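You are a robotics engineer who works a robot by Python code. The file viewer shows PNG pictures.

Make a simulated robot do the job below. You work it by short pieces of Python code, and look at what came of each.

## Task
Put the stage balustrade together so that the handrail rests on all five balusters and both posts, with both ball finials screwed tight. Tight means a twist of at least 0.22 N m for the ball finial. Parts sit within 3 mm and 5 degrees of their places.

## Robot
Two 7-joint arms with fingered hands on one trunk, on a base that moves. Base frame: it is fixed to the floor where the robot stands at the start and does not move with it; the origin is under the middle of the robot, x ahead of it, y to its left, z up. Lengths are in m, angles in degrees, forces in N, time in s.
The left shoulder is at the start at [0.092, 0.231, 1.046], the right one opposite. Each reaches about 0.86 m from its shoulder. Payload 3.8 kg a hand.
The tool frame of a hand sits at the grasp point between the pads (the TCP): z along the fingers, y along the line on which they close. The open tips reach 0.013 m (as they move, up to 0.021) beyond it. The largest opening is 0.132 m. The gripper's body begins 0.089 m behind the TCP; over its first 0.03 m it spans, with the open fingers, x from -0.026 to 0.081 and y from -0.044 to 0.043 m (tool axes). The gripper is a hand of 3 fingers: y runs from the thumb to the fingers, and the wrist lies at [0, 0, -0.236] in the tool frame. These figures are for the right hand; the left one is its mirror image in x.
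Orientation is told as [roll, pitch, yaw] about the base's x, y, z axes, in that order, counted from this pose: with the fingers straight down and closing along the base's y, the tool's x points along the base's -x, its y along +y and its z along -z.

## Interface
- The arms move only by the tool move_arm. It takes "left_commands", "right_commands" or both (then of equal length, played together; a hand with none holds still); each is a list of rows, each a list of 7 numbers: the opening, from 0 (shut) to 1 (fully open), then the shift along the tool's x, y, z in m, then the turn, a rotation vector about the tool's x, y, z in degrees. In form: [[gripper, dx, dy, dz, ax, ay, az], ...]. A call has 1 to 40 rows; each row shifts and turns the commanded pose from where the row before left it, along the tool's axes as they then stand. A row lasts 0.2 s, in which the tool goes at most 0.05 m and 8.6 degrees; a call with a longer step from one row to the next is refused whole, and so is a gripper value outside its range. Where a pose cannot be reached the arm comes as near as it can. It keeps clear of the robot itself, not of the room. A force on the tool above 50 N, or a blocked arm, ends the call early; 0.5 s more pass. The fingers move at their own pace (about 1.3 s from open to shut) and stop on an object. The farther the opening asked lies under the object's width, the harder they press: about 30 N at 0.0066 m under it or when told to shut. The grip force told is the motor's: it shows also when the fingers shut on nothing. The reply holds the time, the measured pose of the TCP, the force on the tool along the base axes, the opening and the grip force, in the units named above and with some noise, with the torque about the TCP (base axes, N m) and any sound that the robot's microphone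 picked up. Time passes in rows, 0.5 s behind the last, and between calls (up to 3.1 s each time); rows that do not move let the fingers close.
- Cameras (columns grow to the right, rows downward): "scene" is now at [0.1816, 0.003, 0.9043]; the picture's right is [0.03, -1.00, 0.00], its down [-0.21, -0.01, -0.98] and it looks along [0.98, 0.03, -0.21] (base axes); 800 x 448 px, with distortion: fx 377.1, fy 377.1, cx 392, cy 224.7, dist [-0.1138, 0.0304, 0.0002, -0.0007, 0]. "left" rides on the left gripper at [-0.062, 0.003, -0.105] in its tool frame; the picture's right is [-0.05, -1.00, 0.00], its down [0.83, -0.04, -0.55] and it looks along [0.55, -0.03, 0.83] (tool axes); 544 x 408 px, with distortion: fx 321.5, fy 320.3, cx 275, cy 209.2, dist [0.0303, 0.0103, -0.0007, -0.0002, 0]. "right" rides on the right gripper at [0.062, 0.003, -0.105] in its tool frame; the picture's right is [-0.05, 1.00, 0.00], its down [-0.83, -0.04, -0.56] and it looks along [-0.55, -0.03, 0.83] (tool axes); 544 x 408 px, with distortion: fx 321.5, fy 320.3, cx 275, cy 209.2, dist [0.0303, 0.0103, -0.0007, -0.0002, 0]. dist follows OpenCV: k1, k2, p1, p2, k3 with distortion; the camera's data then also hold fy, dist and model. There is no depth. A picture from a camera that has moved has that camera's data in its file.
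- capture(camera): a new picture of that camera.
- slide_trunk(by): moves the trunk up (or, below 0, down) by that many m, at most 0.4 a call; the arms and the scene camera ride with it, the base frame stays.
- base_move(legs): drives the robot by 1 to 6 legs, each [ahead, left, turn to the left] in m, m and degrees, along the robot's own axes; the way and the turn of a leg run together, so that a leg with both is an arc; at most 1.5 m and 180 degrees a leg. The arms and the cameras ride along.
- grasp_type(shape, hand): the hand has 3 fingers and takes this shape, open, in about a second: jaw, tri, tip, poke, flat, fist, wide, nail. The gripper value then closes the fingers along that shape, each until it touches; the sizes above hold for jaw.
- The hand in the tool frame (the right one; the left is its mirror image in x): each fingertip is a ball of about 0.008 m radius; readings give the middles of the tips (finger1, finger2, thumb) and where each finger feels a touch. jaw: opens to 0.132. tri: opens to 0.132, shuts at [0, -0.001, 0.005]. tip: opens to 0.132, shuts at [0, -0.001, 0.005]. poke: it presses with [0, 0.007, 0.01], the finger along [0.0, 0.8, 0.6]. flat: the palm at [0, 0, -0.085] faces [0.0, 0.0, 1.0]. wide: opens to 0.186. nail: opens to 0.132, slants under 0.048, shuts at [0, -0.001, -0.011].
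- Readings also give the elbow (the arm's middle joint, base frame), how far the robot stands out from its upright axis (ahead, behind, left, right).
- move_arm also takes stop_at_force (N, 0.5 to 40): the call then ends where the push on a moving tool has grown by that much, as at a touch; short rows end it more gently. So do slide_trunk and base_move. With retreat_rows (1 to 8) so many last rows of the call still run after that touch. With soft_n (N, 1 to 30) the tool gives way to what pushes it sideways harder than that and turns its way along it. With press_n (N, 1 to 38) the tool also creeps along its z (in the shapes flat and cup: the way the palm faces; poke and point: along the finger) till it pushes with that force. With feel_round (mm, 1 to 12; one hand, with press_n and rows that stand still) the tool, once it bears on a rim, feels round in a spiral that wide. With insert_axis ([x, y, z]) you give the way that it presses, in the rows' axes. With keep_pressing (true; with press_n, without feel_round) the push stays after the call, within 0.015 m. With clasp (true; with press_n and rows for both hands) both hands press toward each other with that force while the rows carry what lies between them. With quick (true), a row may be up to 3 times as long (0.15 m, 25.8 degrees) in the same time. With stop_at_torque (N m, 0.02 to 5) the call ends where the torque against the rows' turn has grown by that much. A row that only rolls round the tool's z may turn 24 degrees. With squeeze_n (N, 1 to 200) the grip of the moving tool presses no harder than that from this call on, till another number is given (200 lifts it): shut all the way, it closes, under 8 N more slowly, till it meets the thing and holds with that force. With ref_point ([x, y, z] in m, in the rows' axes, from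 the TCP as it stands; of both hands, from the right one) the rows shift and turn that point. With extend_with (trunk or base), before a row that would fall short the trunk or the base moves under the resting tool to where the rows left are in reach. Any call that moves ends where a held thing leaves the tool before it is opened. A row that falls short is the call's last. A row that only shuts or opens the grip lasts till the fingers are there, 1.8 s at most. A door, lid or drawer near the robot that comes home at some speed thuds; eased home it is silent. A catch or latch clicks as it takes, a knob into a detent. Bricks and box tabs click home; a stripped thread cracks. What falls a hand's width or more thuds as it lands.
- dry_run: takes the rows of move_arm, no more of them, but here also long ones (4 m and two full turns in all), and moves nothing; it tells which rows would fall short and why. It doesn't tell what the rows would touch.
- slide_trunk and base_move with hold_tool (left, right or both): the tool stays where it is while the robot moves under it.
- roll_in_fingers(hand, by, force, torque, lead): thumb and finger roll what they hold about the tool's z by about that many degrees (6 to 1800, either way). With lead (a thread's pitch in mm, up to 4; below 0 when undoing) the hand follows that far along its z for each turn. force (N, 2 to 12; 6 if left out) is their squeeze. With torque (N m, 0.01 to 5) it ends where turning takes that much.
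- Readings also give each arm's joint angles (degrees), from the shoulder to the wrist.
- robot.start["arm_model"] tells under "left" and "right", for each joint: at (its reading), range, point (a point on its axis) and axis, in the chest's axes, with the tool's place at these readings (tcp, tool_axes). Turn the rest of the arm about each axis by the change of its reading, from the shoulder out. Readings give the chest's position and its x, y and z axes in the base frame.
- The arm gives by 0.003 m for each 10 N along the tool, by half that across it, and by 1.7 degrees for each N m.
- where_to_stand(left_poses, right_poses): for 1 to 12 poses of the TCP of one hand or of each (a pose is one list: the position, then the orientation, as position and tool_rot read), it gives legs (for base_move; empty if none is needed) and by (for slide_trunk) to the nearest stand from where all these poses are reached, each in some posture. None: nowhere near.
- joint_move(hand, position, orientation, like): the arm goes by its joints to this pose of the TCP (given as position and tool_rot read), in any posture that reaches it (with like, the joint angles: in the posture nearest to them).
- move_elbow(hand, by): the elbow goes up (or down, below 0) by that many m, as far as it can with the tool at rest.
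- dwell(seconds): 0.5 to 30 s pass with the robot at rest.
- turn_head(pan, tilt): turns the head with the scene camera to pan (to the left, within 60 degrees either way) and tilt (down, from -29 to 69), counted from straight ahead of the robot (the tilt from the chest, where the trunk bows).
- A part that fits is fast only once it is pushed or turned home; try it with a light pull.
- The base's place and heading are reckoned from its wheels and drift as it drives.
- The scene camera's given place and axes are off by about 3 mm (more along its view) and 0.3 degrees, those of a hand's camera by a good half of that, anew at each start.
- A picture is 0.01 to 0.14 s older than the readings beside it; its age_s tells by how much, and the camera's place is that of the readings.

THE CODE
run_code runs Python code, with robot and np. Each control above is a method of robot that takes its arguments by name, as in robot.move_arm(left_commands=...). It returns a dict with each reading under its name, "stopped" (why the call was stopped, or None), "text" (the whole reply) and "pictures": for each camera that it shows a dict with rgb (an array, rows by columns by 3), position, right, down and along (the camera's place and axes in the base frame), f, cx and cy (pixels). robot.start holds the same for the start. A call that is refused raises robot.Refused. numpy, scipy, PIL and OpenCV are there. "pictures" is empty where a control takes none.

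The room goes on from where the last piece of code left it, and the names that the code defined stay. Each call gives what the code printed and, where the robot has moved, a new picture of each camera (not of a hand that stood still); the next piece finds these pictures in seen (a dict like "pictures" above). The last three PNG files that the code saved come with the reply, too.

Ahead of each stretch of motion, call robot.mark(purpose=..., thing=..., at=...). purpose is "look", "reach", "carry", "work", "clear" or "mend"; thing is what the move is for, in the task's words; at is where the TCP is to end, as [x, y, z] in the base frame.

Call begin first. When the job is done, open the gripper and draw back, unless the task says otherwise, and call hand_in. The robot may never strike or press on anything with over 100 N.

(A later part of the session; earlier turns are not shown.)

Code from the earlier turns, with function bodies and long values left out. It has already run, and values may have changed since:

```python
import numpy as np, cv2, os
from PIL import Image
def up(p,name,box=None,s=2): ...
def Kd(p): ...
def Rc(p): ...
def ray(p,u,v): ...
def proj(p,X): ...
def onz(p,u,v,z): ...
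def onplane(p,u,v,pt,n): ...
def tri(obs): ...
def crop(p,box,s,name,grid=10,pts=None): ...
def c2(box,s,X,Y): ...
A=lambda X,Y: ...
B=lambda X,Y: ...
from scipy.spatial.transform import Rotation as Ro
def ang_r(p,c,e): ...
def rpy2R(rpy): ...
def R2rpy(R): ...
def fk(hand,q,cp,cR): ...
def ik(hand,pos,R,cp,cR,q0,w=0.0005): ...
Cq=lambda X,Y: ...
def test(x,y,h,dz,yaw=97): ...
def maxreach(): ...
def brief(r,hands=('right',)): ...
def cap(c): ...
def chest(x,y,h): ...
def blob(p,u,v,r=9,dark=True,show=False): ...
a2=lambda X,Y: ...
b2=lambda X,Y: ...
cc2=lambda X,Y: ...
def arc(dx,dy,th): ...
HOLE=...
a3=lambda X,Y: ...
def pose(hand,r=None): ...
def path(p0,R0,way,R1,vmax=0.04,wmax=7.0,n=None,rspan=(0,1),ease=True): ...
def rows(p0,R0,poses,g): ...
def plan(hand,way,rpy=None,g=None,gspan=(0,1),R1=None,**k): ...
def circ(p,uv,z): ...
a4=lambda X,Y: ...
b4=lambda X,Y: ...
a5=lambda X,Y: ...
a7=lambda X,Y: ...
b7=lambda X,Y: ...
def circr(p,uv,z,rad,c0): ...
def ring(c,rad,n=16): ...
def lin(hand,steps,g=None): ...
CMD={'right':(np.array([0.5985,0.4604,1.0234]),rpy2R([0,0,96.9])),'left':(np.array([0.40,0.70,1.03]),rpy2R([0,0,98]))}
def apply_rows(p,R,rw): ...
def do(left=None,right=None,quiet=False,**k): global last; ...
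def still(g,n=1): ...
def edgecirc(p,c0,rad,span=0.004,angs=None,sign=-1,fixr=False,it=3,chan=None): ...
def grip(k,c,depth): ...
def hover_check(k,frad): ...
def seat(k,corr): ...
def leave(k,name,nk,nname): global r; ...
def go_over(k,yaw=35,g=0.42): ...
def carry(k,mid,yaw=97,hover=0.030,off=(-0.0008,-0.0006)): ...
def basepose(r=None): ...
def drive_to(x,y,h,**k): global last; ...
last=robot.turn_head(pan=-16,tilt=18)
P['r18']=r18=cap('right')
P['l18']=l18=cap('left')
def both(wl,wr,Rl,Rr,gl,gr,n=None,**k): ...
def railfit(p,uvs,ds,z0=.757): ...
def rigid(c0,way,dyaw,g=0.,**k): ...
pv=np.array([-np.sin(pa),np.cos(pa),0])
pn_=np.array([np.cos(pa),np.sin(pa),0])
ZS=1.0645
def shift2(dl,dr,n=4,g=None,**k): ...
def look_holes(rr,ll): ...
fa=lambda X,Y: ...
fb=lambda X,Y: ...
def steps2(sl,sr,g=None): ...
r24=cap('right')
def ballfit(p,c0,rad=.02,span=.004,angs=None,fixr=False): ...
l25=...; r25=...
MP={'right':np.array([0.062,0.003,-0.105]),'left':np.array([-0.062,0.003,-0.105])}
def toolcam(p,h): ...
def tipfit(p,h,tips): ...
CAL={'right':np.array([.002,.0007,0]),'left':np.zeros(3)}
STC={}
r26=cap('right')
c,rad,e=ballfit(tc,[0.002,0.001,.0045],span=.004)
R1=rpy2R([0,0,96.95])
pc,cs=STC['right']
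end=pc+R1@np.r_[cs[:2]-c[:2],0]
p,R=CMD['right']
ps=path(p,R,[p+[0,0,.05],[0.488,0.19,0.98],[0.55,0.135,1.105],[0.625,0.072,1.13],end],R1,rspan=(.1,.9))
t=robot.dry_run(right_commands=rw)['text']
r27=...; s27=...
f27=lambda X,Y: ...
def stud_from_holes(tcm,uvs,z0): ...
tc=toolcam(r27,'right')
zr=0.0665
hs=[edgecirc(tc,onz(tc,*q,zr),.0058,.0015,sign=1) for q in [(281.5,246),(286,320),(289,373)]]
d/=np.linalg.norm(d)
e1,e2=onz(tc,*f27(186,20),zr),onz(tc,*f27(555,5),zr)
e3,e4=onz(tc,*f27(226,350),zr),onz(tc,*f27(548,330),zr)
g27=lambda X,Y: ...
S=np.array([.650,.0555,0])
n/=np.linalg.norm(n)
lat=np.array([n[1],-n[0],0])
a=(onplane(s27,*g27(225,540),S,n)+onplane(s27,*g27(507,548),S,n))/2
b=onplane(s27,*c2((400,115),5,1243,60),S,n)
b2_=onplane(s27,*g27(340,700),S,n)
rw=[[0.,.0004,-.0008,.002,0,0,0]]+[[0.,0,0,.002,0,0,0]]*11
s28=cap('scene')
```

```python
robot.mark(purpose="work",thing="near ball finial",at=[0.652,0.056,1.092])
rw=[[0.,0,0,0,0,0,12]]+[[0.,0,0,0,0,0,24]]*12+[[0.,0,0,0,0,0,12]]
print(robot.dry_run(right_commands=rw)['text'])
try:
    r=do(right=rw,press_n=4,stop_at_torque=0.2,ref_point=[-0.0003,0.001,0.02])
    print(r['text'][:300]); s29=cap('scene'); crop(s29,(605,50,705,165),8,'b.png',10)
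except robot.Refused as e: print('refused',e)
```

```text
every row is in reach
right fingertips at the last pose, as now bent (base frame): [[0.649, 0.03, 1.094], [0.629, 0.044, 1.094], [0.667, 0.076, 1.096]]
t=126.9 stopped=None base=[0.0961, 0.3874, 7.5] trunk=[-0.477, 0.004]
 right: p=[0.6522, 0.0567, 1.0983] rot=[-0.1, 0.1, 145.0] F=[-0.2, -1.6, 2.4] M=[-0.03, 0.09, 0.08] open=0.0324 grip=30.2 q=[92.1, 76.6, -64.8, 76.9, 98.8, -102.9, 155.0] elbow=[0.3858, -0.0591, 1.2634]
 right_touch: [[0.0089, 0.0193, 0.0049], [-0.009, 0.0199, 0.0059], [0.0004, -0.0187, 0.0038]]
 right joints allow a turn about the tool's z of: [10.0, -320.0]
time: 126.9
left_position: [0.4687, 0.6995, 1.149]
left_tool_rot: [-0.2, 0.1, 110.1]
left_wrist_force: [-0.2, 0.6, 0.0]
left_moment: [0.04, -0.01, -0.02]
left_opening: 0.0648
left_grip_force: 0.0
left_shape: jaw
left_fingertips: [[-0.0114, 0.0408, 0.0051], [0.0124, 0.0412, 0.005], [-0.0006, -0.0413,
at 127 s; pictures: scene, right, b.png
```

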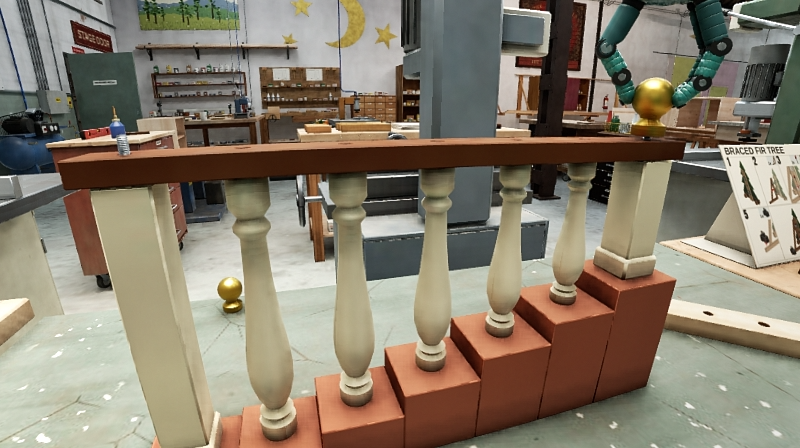

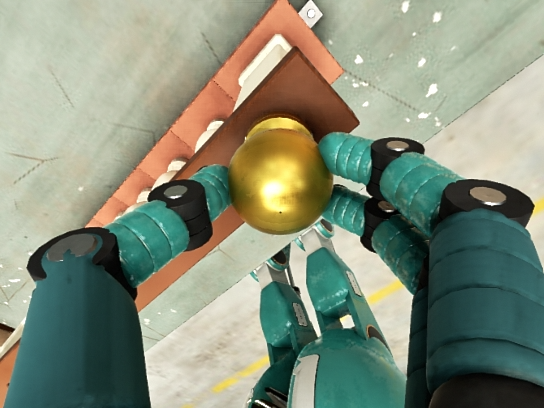

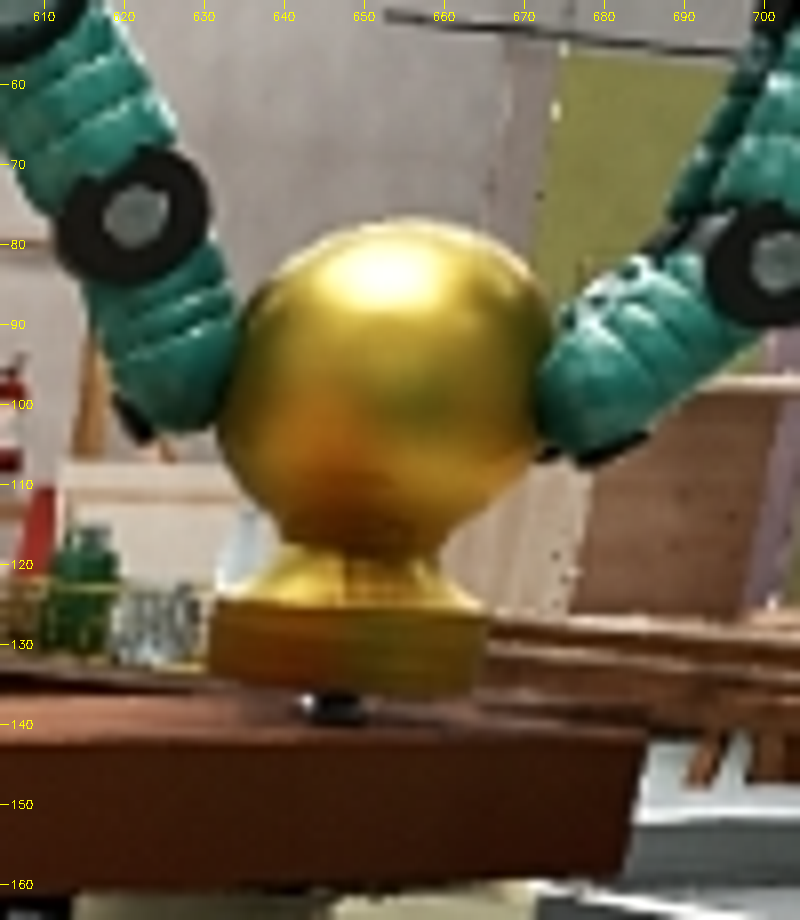

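```python
def rewind(h,deg=312,sq=20,g=.42,shift=None):
    n=int(round(deg/24))-1; st=[-12]+[-24]*n+[-12]
    rw=still(g)+[[g,0,0,0,0,0,a] for a in st]
    if shift is not None: rw.append([g]+[float(x) for x in shift]+[0,0,0])
    rw+=still(0.,2)
    return do(**{h:rw},squeeze_n=sq,quiet=True)
def stroke(h,st=None,tq=.15,ref=(-0.0003,0.001,0.02),press=4):
    st=st or [12]+[24]*12+[12]
    r=do(**{h:[[0.,0,0,0,0,0,a] for a in st]},press_n=press,stop_at_torque=tq,ref_point=list(ref),quiet=True)
    print('stroke:',r['stopped'],r[h+'_position'],r[h+'_tool_rot'],'F',r[h+'_wrist_force'],'M',r[h+'_moment'],'grip',r[h+'_grip_force'],r[h+'_fingertips'],'q7',r[h+'_joint angles'][6])
    for line in r['text'].split('\n'):
        if any(w in line.lower() for w in('sound','heard','click','crack','micro')): print(line)
    return r
def ball_z(s,S):
    c,rad,e=ballfit(s,S,span=.003,fixr=True); n=np.array(S)-s['position']; n[2]=0
    return onplane(s,*proj(s,c)[0],S,n)
SB=[.650,.0555,1.093]
print(ball_z(s28,SB),ball_z(s29,SB))
for i in range(2):
    r=rewind('right'); print('regrip',r['stopped'],r['right_position'],r['right_tool_rot'],r['right_wrist_force'],r['right_grip_force'],r['right_fingertips'])
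    r=stroke('right'); s30=cap('scene'); print(ball_z(s30,SB))
    if r['stopped']: break
crop(s30,(605,50,705,165),8,'b.png',10)
```

```text
[0.6499 0.0554 1.0942] [0.6499 0.0554 1.0931]
regrip None [0.652, 0.0572, 1.0958] [0.1, -0.1, 97.2] [-1.2, 1.1, 0.6] 19.6 [[0.0109, 0.0248, 0.0052], [-0.0123, 0.0243, 0.004], [0.0006, -0.0249, 0.0026]]
stroke: None [0.6503, 0.0565, 1.0959] [0.3, 0.1, 144.8] F [-5.3, -0.3, 3.9] M [0.04, 0.01, 0.02] grip 20.2 [[0.0109, 0.0248, 0.0052], [-0.0123, 0.0243, 0.004], [0.0006, -0.0249, 0.0026]] q7 156.0
[0.6498 0.0553 1.0922]
regrip None [0.6538, 0.0598, 1.0913] [0.1, -0.1, 97.3] [-0.5, 0.9, -3.3] 20.7 [[0.0109, 0.0248, 0.0052], [-0.0121, 0.0238, 0.0049], [-0.0006, -0.0248, 0.0039]]
stroke: None [0.6522, 0.0582, 1.0801] [-0.1, 0.0, 144.8] F [0.2, -1.5, 0.2] M [0.01, -0.03, 0.06] grip 19.8 [[0.0117, 0.0229, 0.0036], [-0.0119, 0.021, 0.0041], [-0.0004, -0.0217, 0.0029]] q7 156.1
[0.6499 0.0553 1.0914]
at 148 s; pictures: scene, right, b.png
```

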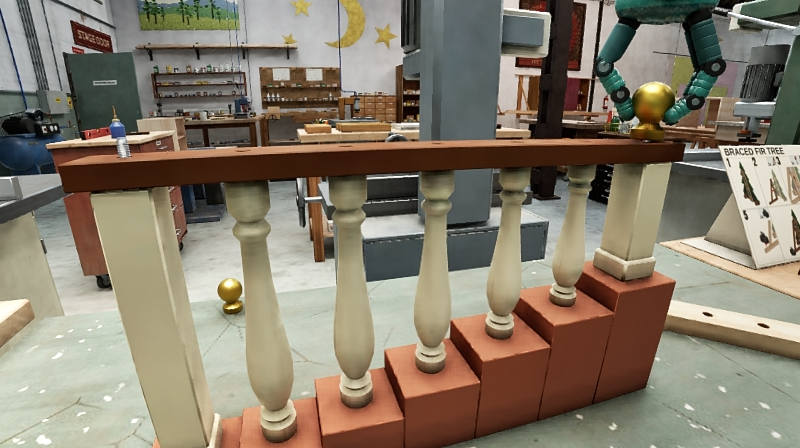

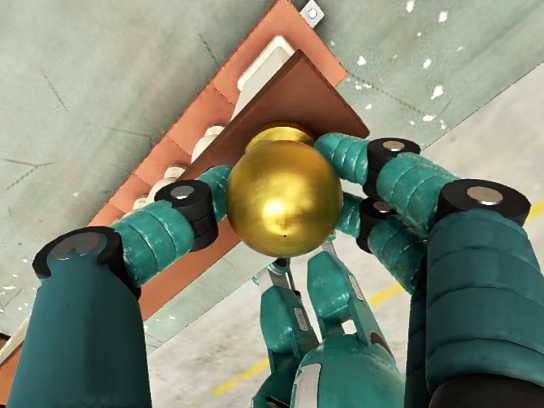

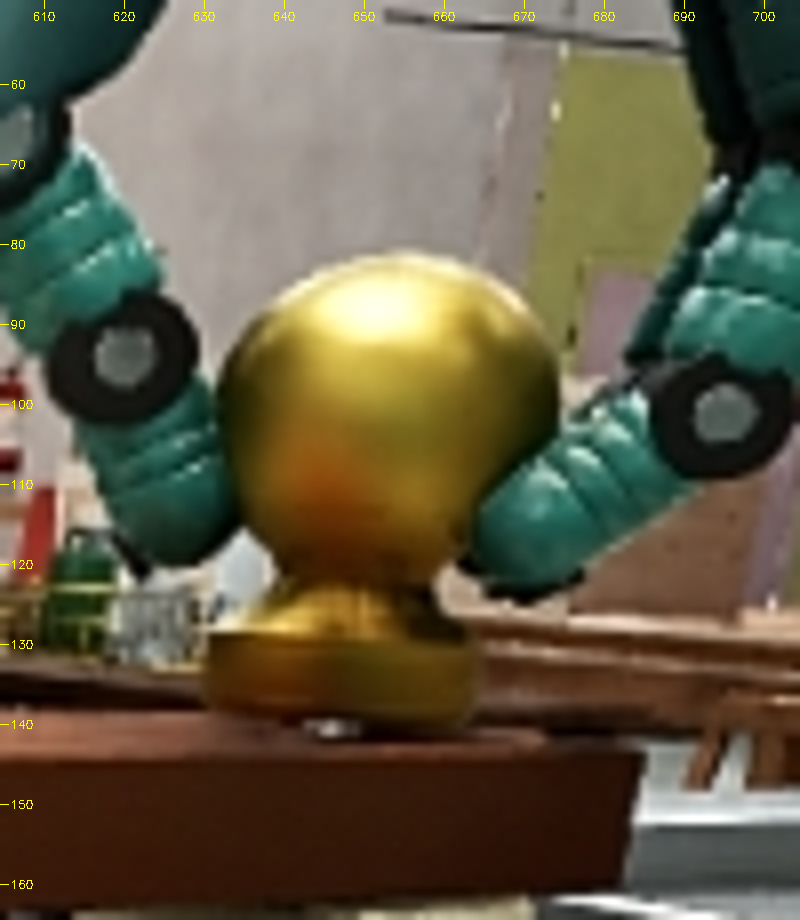

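```python
def ball_in_tool(h,guess):
    tcm=toolcam(cap(h),h); c,rad,e=ballfit(tcm,guess,span=.005)
    c,rad,e=ballfit(tcm,c,rad=rad,span=.003)
    return MP[h]+(c-MP[h])*.01993/rad-CAL[h],e
print(ball_in_tool('right',[.002,.002,-.009]))
def rewind(h,deg=312,sq=22,g=.42,shift=None,ref=(0,.001,0)):
    n=int(round(deg/24))-1
    rw=still(g)+[[g]+[float(x) for x in (shift if shift is not None else np.zeros(3))]+[0,0,-6]]+[[g,0,0,0,0,0,a] for a in [-18]+[-24]*(n-1)+[-18,-6]]+still(0.,2)
    return do(**{h:rw},squeeze_n=sq,ref_point=[float(x) for x in ref],quiet=True)
def stroke(h,st=None,tq=.15,ref=(0,0.001,0.0)):
    st=st or [12]+[24]*12+[12]
    r=do(**{h:[[0.,0,0,0,0,0,a] for a in st]},stop_at_torque=tq,ref_point=[float(x) for x in ref],quiet=True)
    print('stroke:',r['stopped'],r[h+'_position'],r[h+'_tool_rot'],'F',r[h+'_wrist_force'],'M',r[h+'_moment'],'grip',r[h+'_grip_force'],r[h+'_fingertips'],'q7',r[h+'_joint angles'][6])
    for line in r['text'].split('\n'):
        if any(w in line.lower() for w in('sound','heard','click','crack','micro')): print(line)
    return r
b,e=ball_in_tool('right',[.002,.002,-.009])
if abs(b[2]+.011)<.005:
    r=rewind('right',shift=b-np.array([0,.001,.0045])); print('regrip',r['stopped'],r['right_position'],r['right_tool_rot'],r['right_wrist_force'],r['right_grip_force'],r['right_fingertips'])
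    b,e=ball_in_tool('right',[.002,.002,.0045]); print(b,e)
```

```text
(array([ 0.0015,  0.002 , -0.0108]), np.float64(0.00011928635308858654))
regrip None [0.6531, 0.0567, 1.0966] [0.0, 0.0, 97.0] [-0.8, 0.1, 2.1] 22.1 [[0.0113, 0.0245, 0.0054], [-0.0127, 0.0244, 0.0051], [-0.0008, -0.0248, 0.0043]]
[0.0006 0.0011 0.0035] 0.00018626855773070023
at 154 s; pictures: scene, right
```

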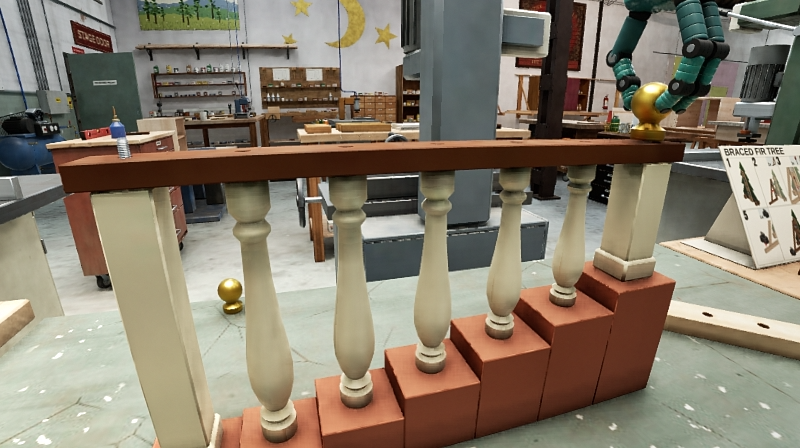

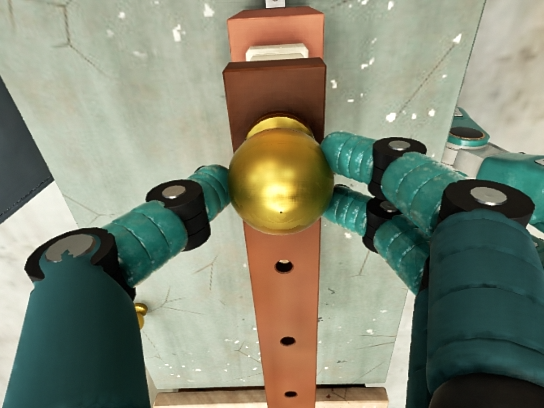

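```python
r=stroke('right',ref=(0.0003,.001,0)); s31=cap('scene'); print(ball_z(s31,SB)); b,e=ball_in_tool('right',[.002,.002,.0045]); print(b)
if not r['stopped']:
    r=rewind('right',shift=[0,0,.001],ref=(0.0003,.001,0)); print('regrip',r['stopped'],r['right_position'],r['right_wrist_force'],r['right_grip_force'])
    r=stroke('right',ref=(0.0003,.001,0)); s32=cap('scene'); print(ball_z(s32,SB)); b,e=ball_in_tool('right',[.002,.002,.0045]); print(b)
crop(cap('scene'),(615,70,695,160),10,'b.png',10)
```

```text
stroke: None [0.6519, 0.0572, 1.0945] [0.2, 0.1, 144.7] F [-3.6, -0.5, 0.8] M [0.0, 0.0, 0.05] grip 22.0 [[0.0128, 0.0234, 0.0052], [-0.0114, 0.0237, 0.0045], [-0.0008, -0.0248, 0.0043]] q7 155.5
[0.6499 0.0554 1.09  ]
[0.0005 0.0008 0.0034]
regrip None [0.6524, 0.0563, 1.0931] [-1.7, 0.2, -0.6] 15.4
stroke: stopped in row 13 (right hand): the torque grew by the amount asked; the commanded pose is now the measured one [0.6508, 0.0562, 1.0939] [0.1, -0.2, -161.2] F [0.8, 0.2, 2.9] M [-0.02, 0.0, -0.25] grip 21.9 [[0.0121, 0.0244, 0.0058], [-0.0124, 0.025, 0.0051], [0.0006, -0.0236, 0.0034]] q7 101.5
[0.6487 0.0542 1.091 ]
[-0.0004  0.001   0.0043]
at 167 s; pictures: scene, right, b.png
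```

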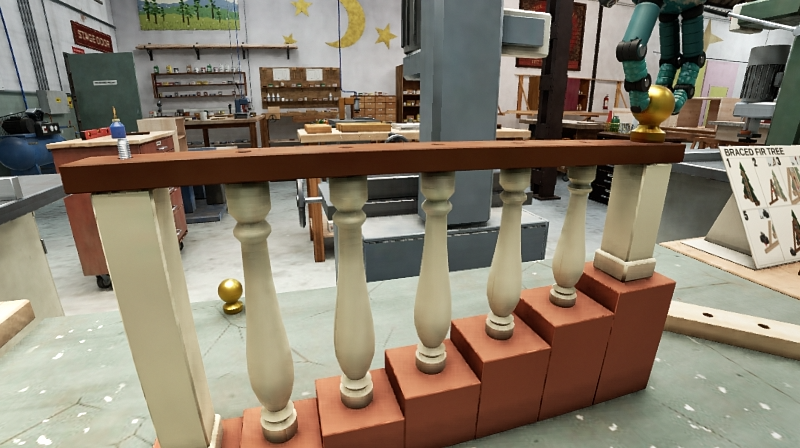

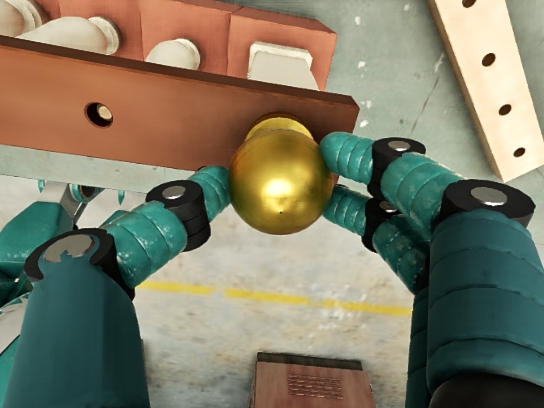

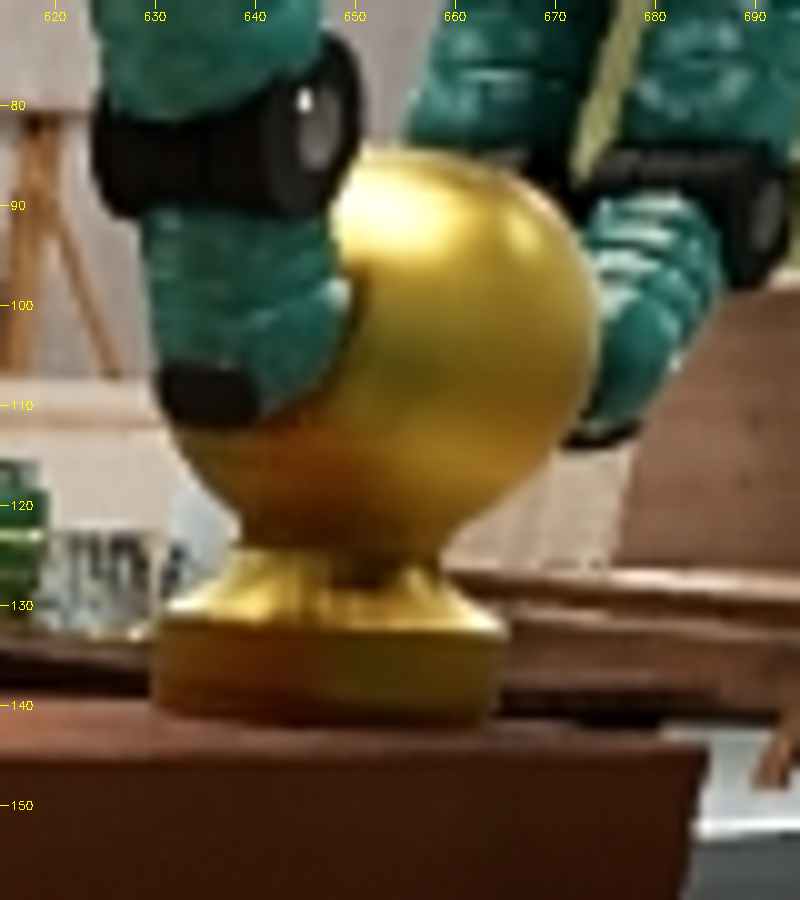

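```python
r=do(right=[[0.,0,0,0,0,0,1.0]]*20,stop_at_torque=0.55,ref_point=[0,.001,0]); print(r['text'][-600:])
```

```text
t=171.8 stopped=None base=[0.0961, 0.3874, 7.5] trunk=[-0.479, 0.002]
 right: p=[0.6512, 0.0564, 1.0941] rot=[0.5, -0.1, 179.9] F=[3.2, 0.8, 2.3] M=[0.02, -0.03, 0.38] open=0.0343 grip=21.7 q=[87.5, 74.8, -58.7, 76.8, 95.5, -105.2, 120.6] elbow=[0.3896, -0.0595, 1.2508]
 right_touch: [[0.0091, 0.0203, 0.0041], [-0.0102, 0.0205, 0.0064], [-0.0007, -0.0176, 0.0039]]
 right joints allow a turn about the tool's z of: [50.0, -290.0]
28, 0.0242, 0.0049], [0.0006, -0.0236, 0.0034]]
right_touch: [[0.0091, 0.0203, 0.0041], [-0.0102, 0.0205, 0.0064], [-0.0007, -0.0176, 0.0039]]
right_joint angles: [87.5, 74.8, -58.7, 76.8, 95.5, -105.2, 120.6]
right_elbow: [0.3896, -0.0595, 1.2508]
right joints allow a turn about the tool's z of: [50.0, -290.0]
trunk travel left (down, up): [-0.479, 0.002]
robot x, y, heading: [0.0961, 0.3874, 7.5]
stands out: [0.593, 0.28, 0.542, 0.545]
chest position: [0.0846, 0.3861, 1.1812]
chest axes: [[0.9829, 0.1265, -0.1336], [-0.1277, 0.9918, 0.0], [0.1325, 0.017, 0.991]]
head pan, tilt: [-15.9, 18.0]
at 172 s; pictures: scene, right
```

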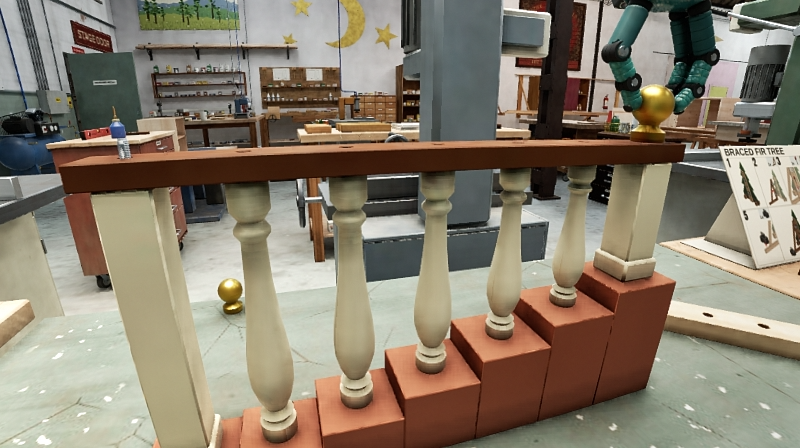

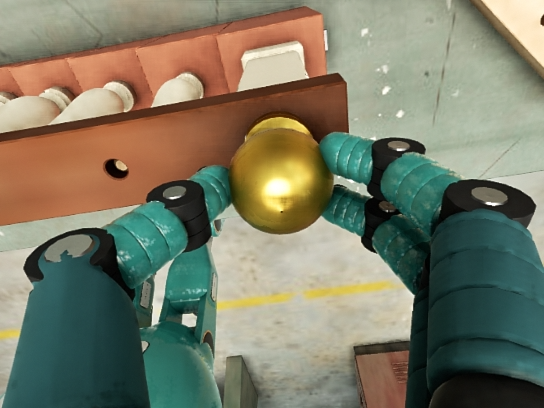

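```python
BP=np.array([0.096,0.3874,7.5])
def torobot(X,b=BP): return Ro.from_euler('z',-b[2],degrees=True).as_matrix()@(np.array(X)-[b[0],b[1],0])
def toworld(X,b=BP): return np.array(X)@Ro.from_euler('z',b[2],degrees=True).as_matrix().T+[b[0],b[1],0]
for a,b in (((172,162),(108,36)),((184,225),(113,118))):
    X,e=tri([(l18,*a),(l25,*b)]); print(torobot(X),e)
def ringz(rad,z,b=BP,n=36): return toworld(ring([0,0,z],rad,n),b)
ims=[]
for p_ in (l25,r18,r27,r25):
    pts=[]
    for rad in (.15,.20):
        X=ringz(rad,.72); X=X[(X-p_['position'])@p_['along']>.1]; c_=(X-p_['position'])@Rc(p_).T; X=X[np.abs(c_[:,:2]/c_[:,2:]).max(1)<1.1]
        if len(X): pts+=list(proj(p_,X))
    ims.append(crop(p_,(0,0,544,408),2,None,0,pts=pts))
Image.fromarray(ims[0]).save('a.png'); Image.fromarray(ims[1]).save('b.png')
print('table edge',[onz(l18,u,v,.74) for u,v in ((245,57),(247,200),(250,400))],[onz(l18,u,v,.74)@pn_ for u,v in ((245,57),(247,200),(250,400))])
```

```text
[0.0559 0.1357 0.415 ] [array([-0.5,  0.2]), array([ 0.6, -0. ])]
[ 0.0582 -0.0602  0.4083] [array([ 0.4, -0.2]), array([-0.5,  0. ])]
table edge [array([0.307 , 0.8413, 0.74  ]), array([0.3276, 0.6537, 0.74  ]), array([0.3923, 0.0842, 0.74  ])] [np.float64(0.4072313899140893), np.float64(0.40484734254505295), np.float64(0.3996658166397092)]
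at 172 s; pictures: a.png, b.png
```

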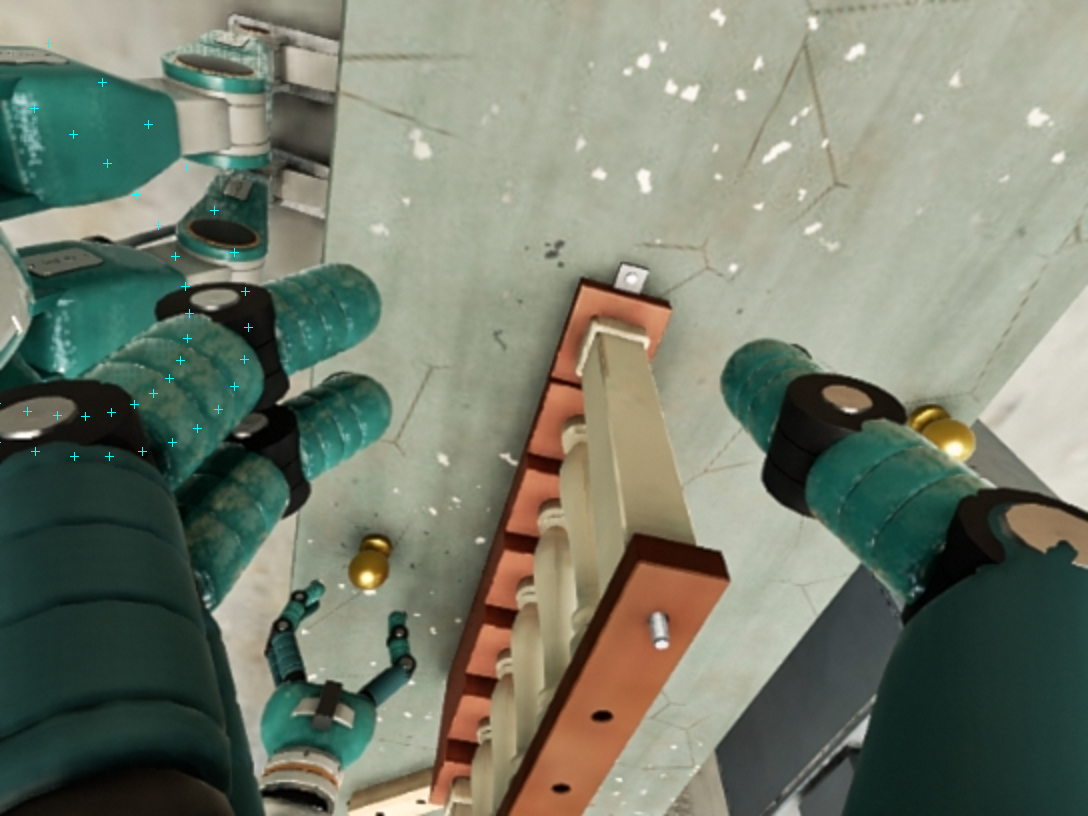

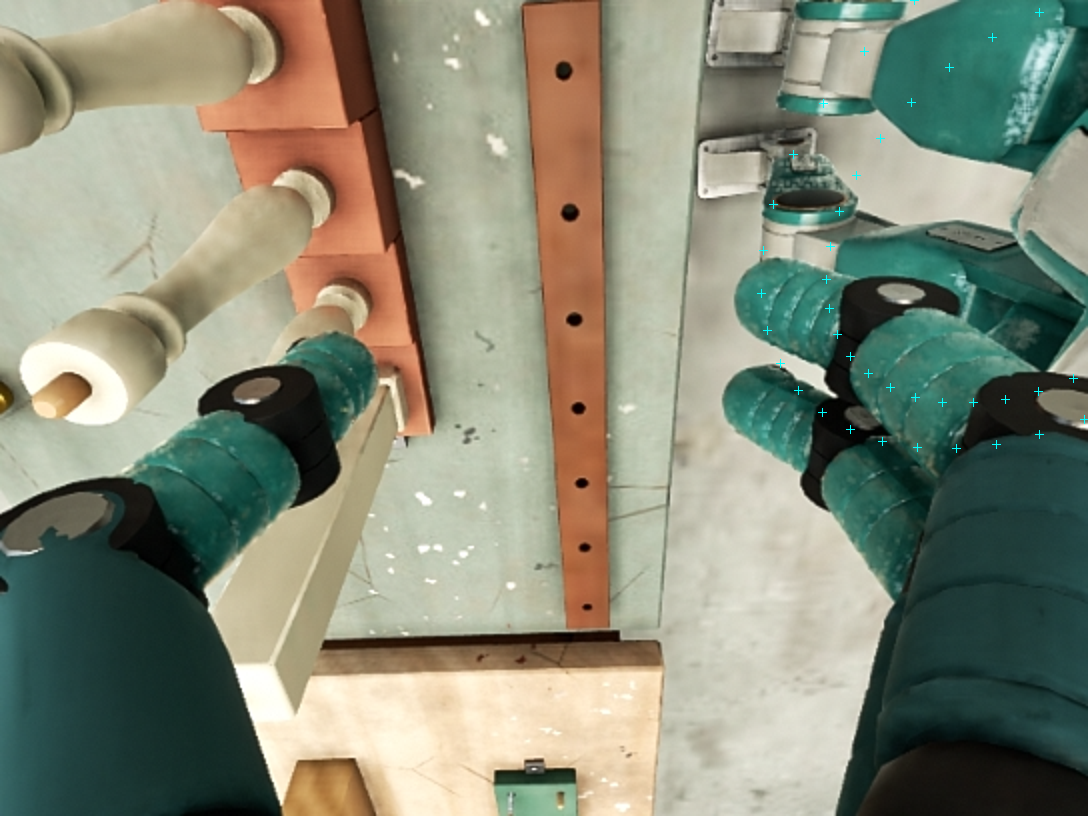

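```python
for nm,o in (('R thigh plate',[(l25,31,130),(l18,126,275)]),):
    X,e=tri(o); print(nm,torobot(X),e)
for p_,u,v in ((l25,14,45),(l25,16,96),(l25,0,109),(l25,88,60),(l25,0,20),(r18,527,14),(r18,509,68),(r18,505,82),(r18,437,40)):
    print([np.round(torobot(onz(p_,u,v,z))[:2],3).tolist() for z in (.55,.65,.74)])
bp=basepose(); Rz=Ro.from_euler('z',bp[2],degrees=True).as_matrix()
CH0=(Rz.T@(np.array(last['chest position'])-[bp[0],bp[1],0]),Rz.T@np.array(last['chest axes']).T); print(CH0)
F2=np.array([0.909,0.5805,0.7795]); SL=np.array([0.5938,0.5425,ZS])
obst=np.array([SL+pv*a+pn_*b+[0,0,z-ZS] for a in np.arange(-.2,.041,.02) for b in (-.023,0,.023) for z in (1.048,1.03)]+[SL]+[SL+pv*a+pn_*b+[0,0,z-ZS] for a in (-.02,.02) for b in (-.02,.02) for z in np.arange(.76,1.03,.02)])
def segd(a,b,Pts):
    t=np.clip((Pts-a)@(b-a)/((b-a)@(b-a)),0,1); return np.linalg.norm(a+np.outer(t,b-a)-Pts,axis=1).min()
def tiltR(az,tilt):
    return Ro.from_euler('z',az,degrees=True).as_matrix()@Ro.from_euler('y',-tilt,degrees=True).as_matrix()@rpy2R([0,0,180])
for hd in (-20,-35,-50):
  for y in (.50,.56,.62):
    x=(0.195-y*pn_[1])/pn_[0]; cp,cR=chest(x,y,hd); sh=fk('left',last['left_joint angles'],cp,cR)[2][1]; az=np.degrees(np.arctan2(*(F2-sh)[1::-1]))
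    for tilt in (0,15,30):
        R=tiltR(az,tilt); q,e,a=ik('left',F2-R[:,2]*.0045,R,cp,cR,[100,60,-90,50,-75,70,130]); pts=fk('left',q,cp,cR)[2]
        print(hd,round(x,3),y,'tilt',tilt,'az',round(az),'dist',round(np.linalg.norm(F2-R[:,2]*.2405-sh),3),'err',round(e,3),round(a,1),np.round(q),'clear',round(min(segd(pts[1],pts[3],obst),segd(pts[3],pts[5],obst)),3),'straight',round(segd(pts[1],pts[5],obst),3))
```

```text
R thigh plate [-0.0083 -0.0296  0.6301] [array([-2.2,  0. ]), array([ 1.7, -0.7])]
[[-0.059, 0.098], [0.005, 0.13], [0.063, 0.158]]
[[-0.073, -0.003], [-0.007, 0.043], [0.053, 0.084]]
[[-0.109, -0.041], [-0.037, 0.01], [0.027, 0.056]]
[[0.071, 0.111], [0.116, 0.141], [0.158, 0.167]]
[[-0.075, 0.135], [-0.008, 0.162], [0.052, 0.185]]
[[-0.072, -0.116], [-0.007, -0.125], [0.051, -0.133]]
[[-0.074, -0.032], [-0.009, -0.054], [0.05, -0.073]]
[[-0.076, -0.007], [-0.01, -0.033], [0.049, -0.056]]
[[0.068, -0.089], [0.112, -0.102], [0.151, -0.113]]
(array([-0.0116,  0.0002,  1.1812]), array([[ 0.991 ,  0.0028,  0.1336],
       [-0.0029,  1.    , -0.0004],
       [-0.1336,  0.    ,  0.991 ]]))
-20 0.135 0.5 tilt 0 az -11 dist 0.705 err 0.035 10.5 [ 80.  28. -90.  11. -73.  62.  96.] clear 0.065 straight 0.065
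-20 0.135 0.5 tilt 15 az -11 dist 0.647 err 0.009 2.4 [ 79.  28. -89.  11. -75.  54.  97.] clear 0.06 straight 0.06
-20 0.135 0.5 tilt 30 az -11 dist 0.601 err 0.0 0.0 [ 79.  44. -99.  47. -95.  35. 131.] clear 0.107 straight 0.053
-20 0.128 0.56 tilt 0 az -16 dist 0.725 err 0.045 13.3 [ 81.  24. -90.  11. -75.  60.  97.] clear 0.083 straight 0.083
-20 0.128 0.56 tilt 15 az -16 dist 0.667 err 0.02 5.3 [ 80.  23. -90.  11. -76.  51.  97.] clear 0.08 straight 0.08
-20 0.128 0.56 tilt 30 az -16 dist 0.62 err 0.0 0.0 [ 79.  33. -96.  32. -87.  37. 117.] clear 0.107 straight 0.077
-20 0.12 0.62 tilt 0 az -20 dist 0.75 err 0.058 16.6 [ 83.  20. -91.  11. -75.  56.  97.] clear 0.102 straight 0.102
-20 0.12 0.62 tilt 15 az -20 dist 0.692 err 0.034 8.6 [ 81.  19. -90.  11. -78.  48.  98.] clear 0.1 straight 0.1
-20 0.12 0.62 tilt 30 az -20 dist 0.644 err 0.009 1.9 [ 79.  19. -90.  11. -81.  38. 100.] clear 0.099 straight 0.099
-35 0.135 0.5 tilt 0 az -9 dist 0.651 err 0.009 2.8 [ 73.  44. -89.  11. -67.  69.  96.] clear 0.065 straight 0.065
-35 0.135 0.5 tilt 15 az -9 dist 0.594 err 0.0 0.0 [ 74.  62. -96.  51. -79.  48. 122.] clear 0.134 straight 0.056
-35 0.135 0.5 tilt 30 az -9 dist 0.549 err 0.0 0.0 [  71.   69.  -97.   71. -112.   35.  156.] clear 0.131 straight 0.043
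-35 0.128 0.56 tilt 0 az -14 dist 0.669 err 0.017 5.5 [ 75.  39. -90.  11. -69.  67.  96.] clear 0.082 straight 0.081
-35 0.128 0.56 tilt 15 az -14 dist 0.612 err 0.0 0.0 [ 75.  52. -93.  39. -78.  51. 114.] clear 0.131 straight 0.076
-35 0.128 0.56 tilt 30 az -14 dist 0.567 err 0.0 0.0 [  74.   62.  -98.   64. -107.   34.  148.] clear 0.141 straight 0.069
-35 0.12 0.62 tilt 0 az -19 dist 0.692 err 0.028 8.7 [ 77.  35. -88.  11. -73.  64.  96.] clear 0.1 straight 0.1
-35 0.12 0.62 tilt 15 az -19 dist 0.635 err 0.002 0.6 [ 76.  34. -88.  11. -73.  56.  97.] clear 0.097 straight 0.097
-35 0.12 0.62 tilt 30 az -19 dist 0.589 err 0.0 0.0 [ 77.  53. -99.  54. -99.  34. 138.] clear 0.147 straight 0.092
-50 0.135 0.5 tilt 0 az -5 dist 0.608 err 0.0 0.0 [ 63.  74. -91.  43. -61.  61. 111.] clear 0.135 straight 0.06
-50 0.135 0.5 tilt 15 az -5 dist 0.552 err 0.0 0.0 [  69.   85. -104.   70.  -78.   37.  135.] clear 0.159 straight 0.047
-50 0.135 0.5 tilt 30 az -5 dist 0.508 err 0.0 0.0 [  49.   90.  -81.   86. -123.   35.  172.] clear 0.138 straight 0.027
-50 0.128 0.56 tilt 0 az -10 dist 0.623 err 0.0 0.0 [ 65.  64. -88.  31. -64.  66. 106.] clear 0.125 straight 0.074
-50 0.128 0.56 tilt 15 az -10 dist 0.566 err 0.0 0.0 [  70.   78. -101.   65.  -78.   41.  131.] clear 0.165 straight 0.064
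-50 0.128 0.56 tilt 30 az -10 dist 0.522 err 0.0 0.0 [  64.   84.  -96.   81. -119.   33.  169.] clear 0.148 straight 0.053
-50 0.12 0.62 tilt 0 az -16 dist 0.643 err 0.005 1.5 [ 69.  50. -88.  11. -64.  70.  96.] clear 0.092 straight 0.092
-50 0.12 0.62 tilt 15 az -16 dist 0.586 err 0.0 0.0 [ 71.  70. -97.  56. -77.  45. 125.] clear 0.167 straight 0.086
-50 0.12 0.62 tilt 30 az -16 dist 0.541 err 0.0 0.0 [  68.   77.  -97.   74. -114.   33.  160.] clear 0.158 straight 0.078
at 172 s; pictures: none, as the robot has not moved
```

```python
robot.mark(purpose="clear",thing="near ball finial",at=[0.55,0.07,1.16])
r=do(right=still(.45),quiet=True); print(r['right_moment'],r['right_opening'])
CMD['right']=pose('right'); p,R=CMD['right']
r=do(right=rows(p,R,path(p,R,[p+[0,0,.04],[0.62,0.06,1.158],[0.54,0.07,1.165]],R,vmax=.03),.45))
s33=cap('scene'); crop(s33,(560,70,710,190),8,'a.png',10)
robot.mark(purpose="reach",thing="far ball finial",at=[0.909,0.5805,0.784])
r=drive_to(0.137,0.53,-55)
last=robot.turn_head(pan=58,tilt=18); print(last['head pan, tilt'],last['stands out'])
s34=cap('scene'); l34=cap('left')
```

```text
[0.03, 0.03, 0.03] 0.0586
t=175.4 stopped=None base=[0.0961, 0.3874, 7.5] trunk=[-0.479, 0.002]
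 right: p=[0.5397, 0.0728, 1.1635] rot=[0.5, 0.0, 179.3] F=[-0.3, -0.9, 0.5] M=[-0.09, 0.01, 0.02] open=0.059 grip=0.0 q=[96.1, 90.2, -60.5, 100.8, 110.4, -108.6, 135.3] elbow=[0.3209, -0.1026, 1.2985]
 right joints allow a turn about the tool's z of: [40.0, -310.0]
t=178.7 stopped=None base=[0.1436, 0.5329, -54.5] trunk=[-0.48, 0.002]
 left: p=[0.5929, 0.3527, 1.1497] rot=[-0.1, 0.0, 48.2] F=[-0.1, 0.3, 0.0] M=[-0.01, -0.02, 0.01] open=0.0648 grip=0.0 q=[128.1, 79.9, -100.0, 105.6, -59.9, 90.4, 60.0] elbow=[0.6297, 0.6491, 1.367]
 right: p=[0.0713, -0.0058, 1.1628] rot=[0.5, -0.1, 117.7] F=[0.4, 0.5, -0.1] M=[-0.01, -0.02, 0.01] open=0.059 grip=0.0 q=[96.0, 90.1, -60.5, 100.7, 110.4, -108.6, 135.2] elbow=[-0.1849, 0.1021, 1.2955]
[45.8, 18.0] [0.484, 0.28, 0.541, 0.586]
at 180 s; pictures: scene, right, left, a.png
```

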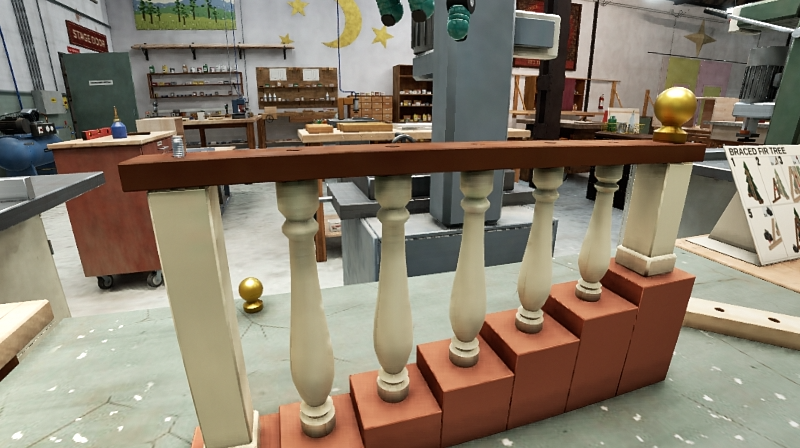

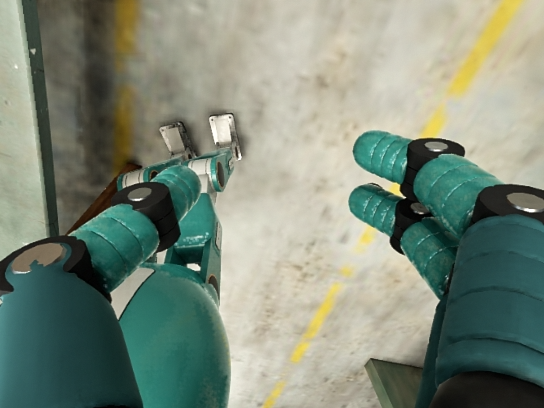

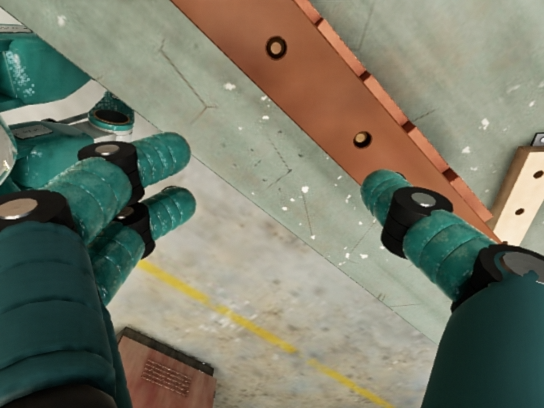

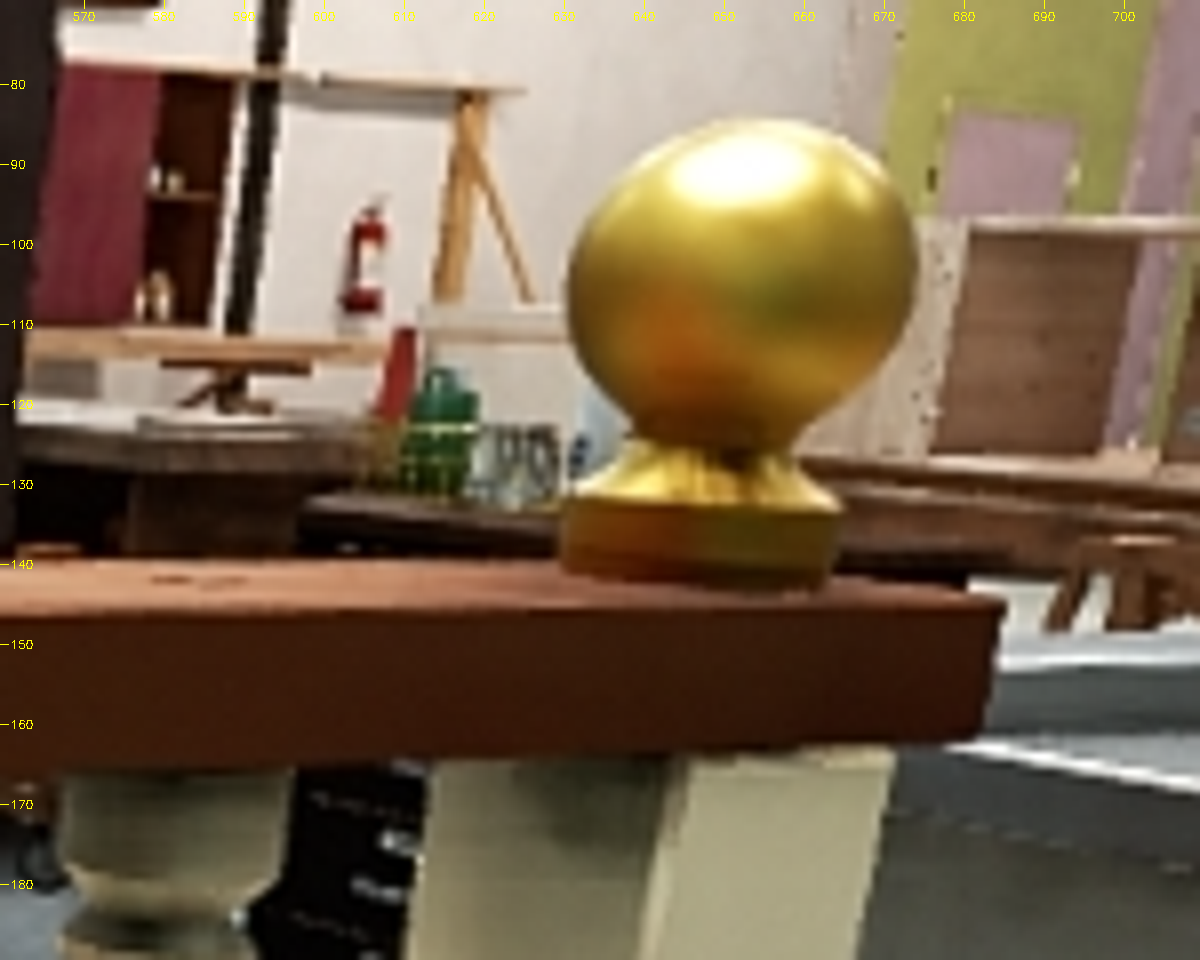

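```python
s34=cap('scene'); print({k:v for k,v in s34.items() if k in('position','along')})
c,rad,e=ballfit(s34,F2,span=.008); print(onz(s34,*proj(s34,c)[0],.7795),rad,e)
c,rad,e=ballfit(s34,[.650,.0555,1.0885],span=.008); print('finial1',c,rad)
for q in ((276,47),(362,139)): print(edgecirc(l34,onz(l34,*q,1.048),.0058,.0015,sign=1))
print(HOLE['E'],HOLE['A'])
cp=np.array(last['chest position']); cR=np.array(last['chest axes']).T
p,R=CMD['left']; R1=rpy2R([0,0,170])
ps=path(p,R,[[0.72,0.48,1.145],[0.85,0.57,1.07],[0.902,0.5805,0.94],[0.909,0.5805,0.835]],R1,rspan=(0,.9))
q=np.array(last['left_joint angles'],float)
for X,Rx in ps+[(F2+[0,0,.0045],R1)]:
    q,e,a=ik('left',X,Rx,cp,cR,q); pts=fk('left',q,cp,cR)[2]
    print(X,np.round(q),round(e,3),pts[3],'clear',round(min(segd(pts[1],pts[3],obst),segd(pts[3],pts[5],obst),segd(pts[5],X,obst)),3))
rw=rows(p,R,ps+[(ps[-1][0]-[0,0,.025],R1),(ps[-1][0]-[0,0,.051],R1)],.5); print(robot.dry_run(left_commands=rw)['text'])
crop(s34,(110,110,310,330),4,'a.png',10,pts=proj(s34,[SL,F2]))
```

```text
{'position': array([0.2978, 0.4296, 1.085 ]), 'along': array([ 0.94  , -0.1433, -0.3097])}
[0.9073 0.5864 0.7795] 0.01979261788265285 0.00028787069286649765
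finial1 [0.6545 0.0597 1.0891] 0.02022561154727777
(array([0.6147, 0.3804, 1.048 ]), np.float64(0.005876738383528297), np.float64(0.00012141404882584998))
(array([0.6249, 0.3016, 1.048 ]), np.float64(0.005935264706395303), np.float64(0.00013192288161966006))
[0.618  0.2997 0.8203] [0.6085 0.379  0.7953]
[0.5974 0.358  1.1497] [ 128.   81. -100.  106.  -60.   91.   61.] 0.0 [0.63   0.6549 1.3673] clear 0.102
[0.6112 0.3737 1.1496] [ 129.   84. -101.  106.  -61.   92.   63.] 0.0 [0.6315 0.6714 1.363 ] clear 0.102
[0.6318 0.3963 1.1492] [ 129.   88. -102.  107.  -62.   93.   66.] 0.0 [0.6324 0.6941 1.356 ] clear 0.102
[0.653  0.4184 1.1486] [ 129.   92. -103.  106.  -63.   94.   69.] 0.0 [0.6322 0.7147 1.3483] clear 0.103
[0.6748 0.4399 1.1476] [ 129.   95. -104.  105.  -65.   96.   72.] 0.0 [0.631  0.7327 1.3406] clear 0.11
[0.6973 0.4606 1.1464] [ 129.   98. -105.  103.  -66.   97.   74.] 0.0 [0.6294 0.7478 1.3333] clear 0.121
[0.7206 0.4805 1.145 ] [ 128.  101. -106.  100.  -68.   98.   76.] 0.0 [0.6277 0.7597 1.3269] clear 0.136
[0.744  0.4996 1.1404] [ 128.  103. -107.   97.  -69.   99.   77.] 0.0 [0.6262 0.769  1.3211] clear 0.152
[0.767  0.5178 1.1316] [ 127.  104. -108.   94.  -71.   98.   79.] 0.0 [0.6251 0.776  1.3158] clear 0.168
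[0.7895 0.5348 1.1198] [ 125.  105. -109.   91.  -72.   97.   81.] 0.0 [0.6247 0.7805 1.3114] clear 0.185
[0.8116 0.5502 1.1052] [ 123.  105. -111.   87.  -72.   95.   83.] 0.0 [0.6253 0.7819 1.3081] clear 0.202
[0.8331 0.563  1.0877] [ 121.  105. -112.   83.  -72.   92.   85.] 0.0 [0.6273 0.7795 1.3057] clear 0.221
[0.8531 0.5708 1.066 ] [ 117.  103. -115.   78.  -71.   88.   87.] 0.0 [0.6316 0.7718 1.3038] clear 0.239
[0.8692 0.5746 1.0403] [ 114.  101. -117.   75.  -69.   83.   91.] 0.0 [0.6369 0.7616 1.3009] clear 0.247
[0.8822 0.5774 1.0127] [ 109.   99. -118.   71.  -66.   79.   94.] 0.0 [0.6428 0.7505 1.2961] clear 0.242
[0.8925 0.5793 0.9839] [ 105.   96. -120.   69.  -63.   74.   98.] 0.0 [0.6489 0.7387 1.2891] clear 0.236
[0.8998 0.5804 0.9542] [ 100.   94. -121.   66.  -59.   70.  103.] 0.0 [0.6549 0.7269 1.28  ] clear 0.228
[0.9038 0.5805 0.9239] [  96.   91. -122.   64.  -56.   65.  108.] 0.0 [0.6603 0.7159 1.2691] clear 0.22
[0.9066 0.5805 0.8934] [  92.   89. -122.   62.  -53.   62.  112.] 0.0 [0.6655 0.7047 1.2558] clear 0.211
[0.9084 0.5805 0.8628] [  87.   86. -122.   59.  -50.   58.  110.] 0.0 [0.67   0.6942 1.2394] clear 0.199
[0.909  0.5805 0.842 ] [  83.   84. -121.   57.  -48.   56.  109.] 0.0 [0.6724 0.6873 1.2269] clear 0.191
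[0.909  0.5805 0.835 ] [  82.   83. -121.   57.  -47.   56.  109.] 0.0 [0.6731 0.6851 1.2226] clear 0.188
[0.909  0.5805 0.784 ] [  74.   77. -118.   51.  -43.   52.  105.] 0.0 [0.676  0.6691 1.1856] clear 0.16
every row is in reach
left fingertips at the last pose, as now bent (base frame): [[0.889, 0.543, 0.778], [0.913, 0.538, 0.778], [0.915, 0.622, 0.779]]
at 180 s; pictures: scene, a.png
```

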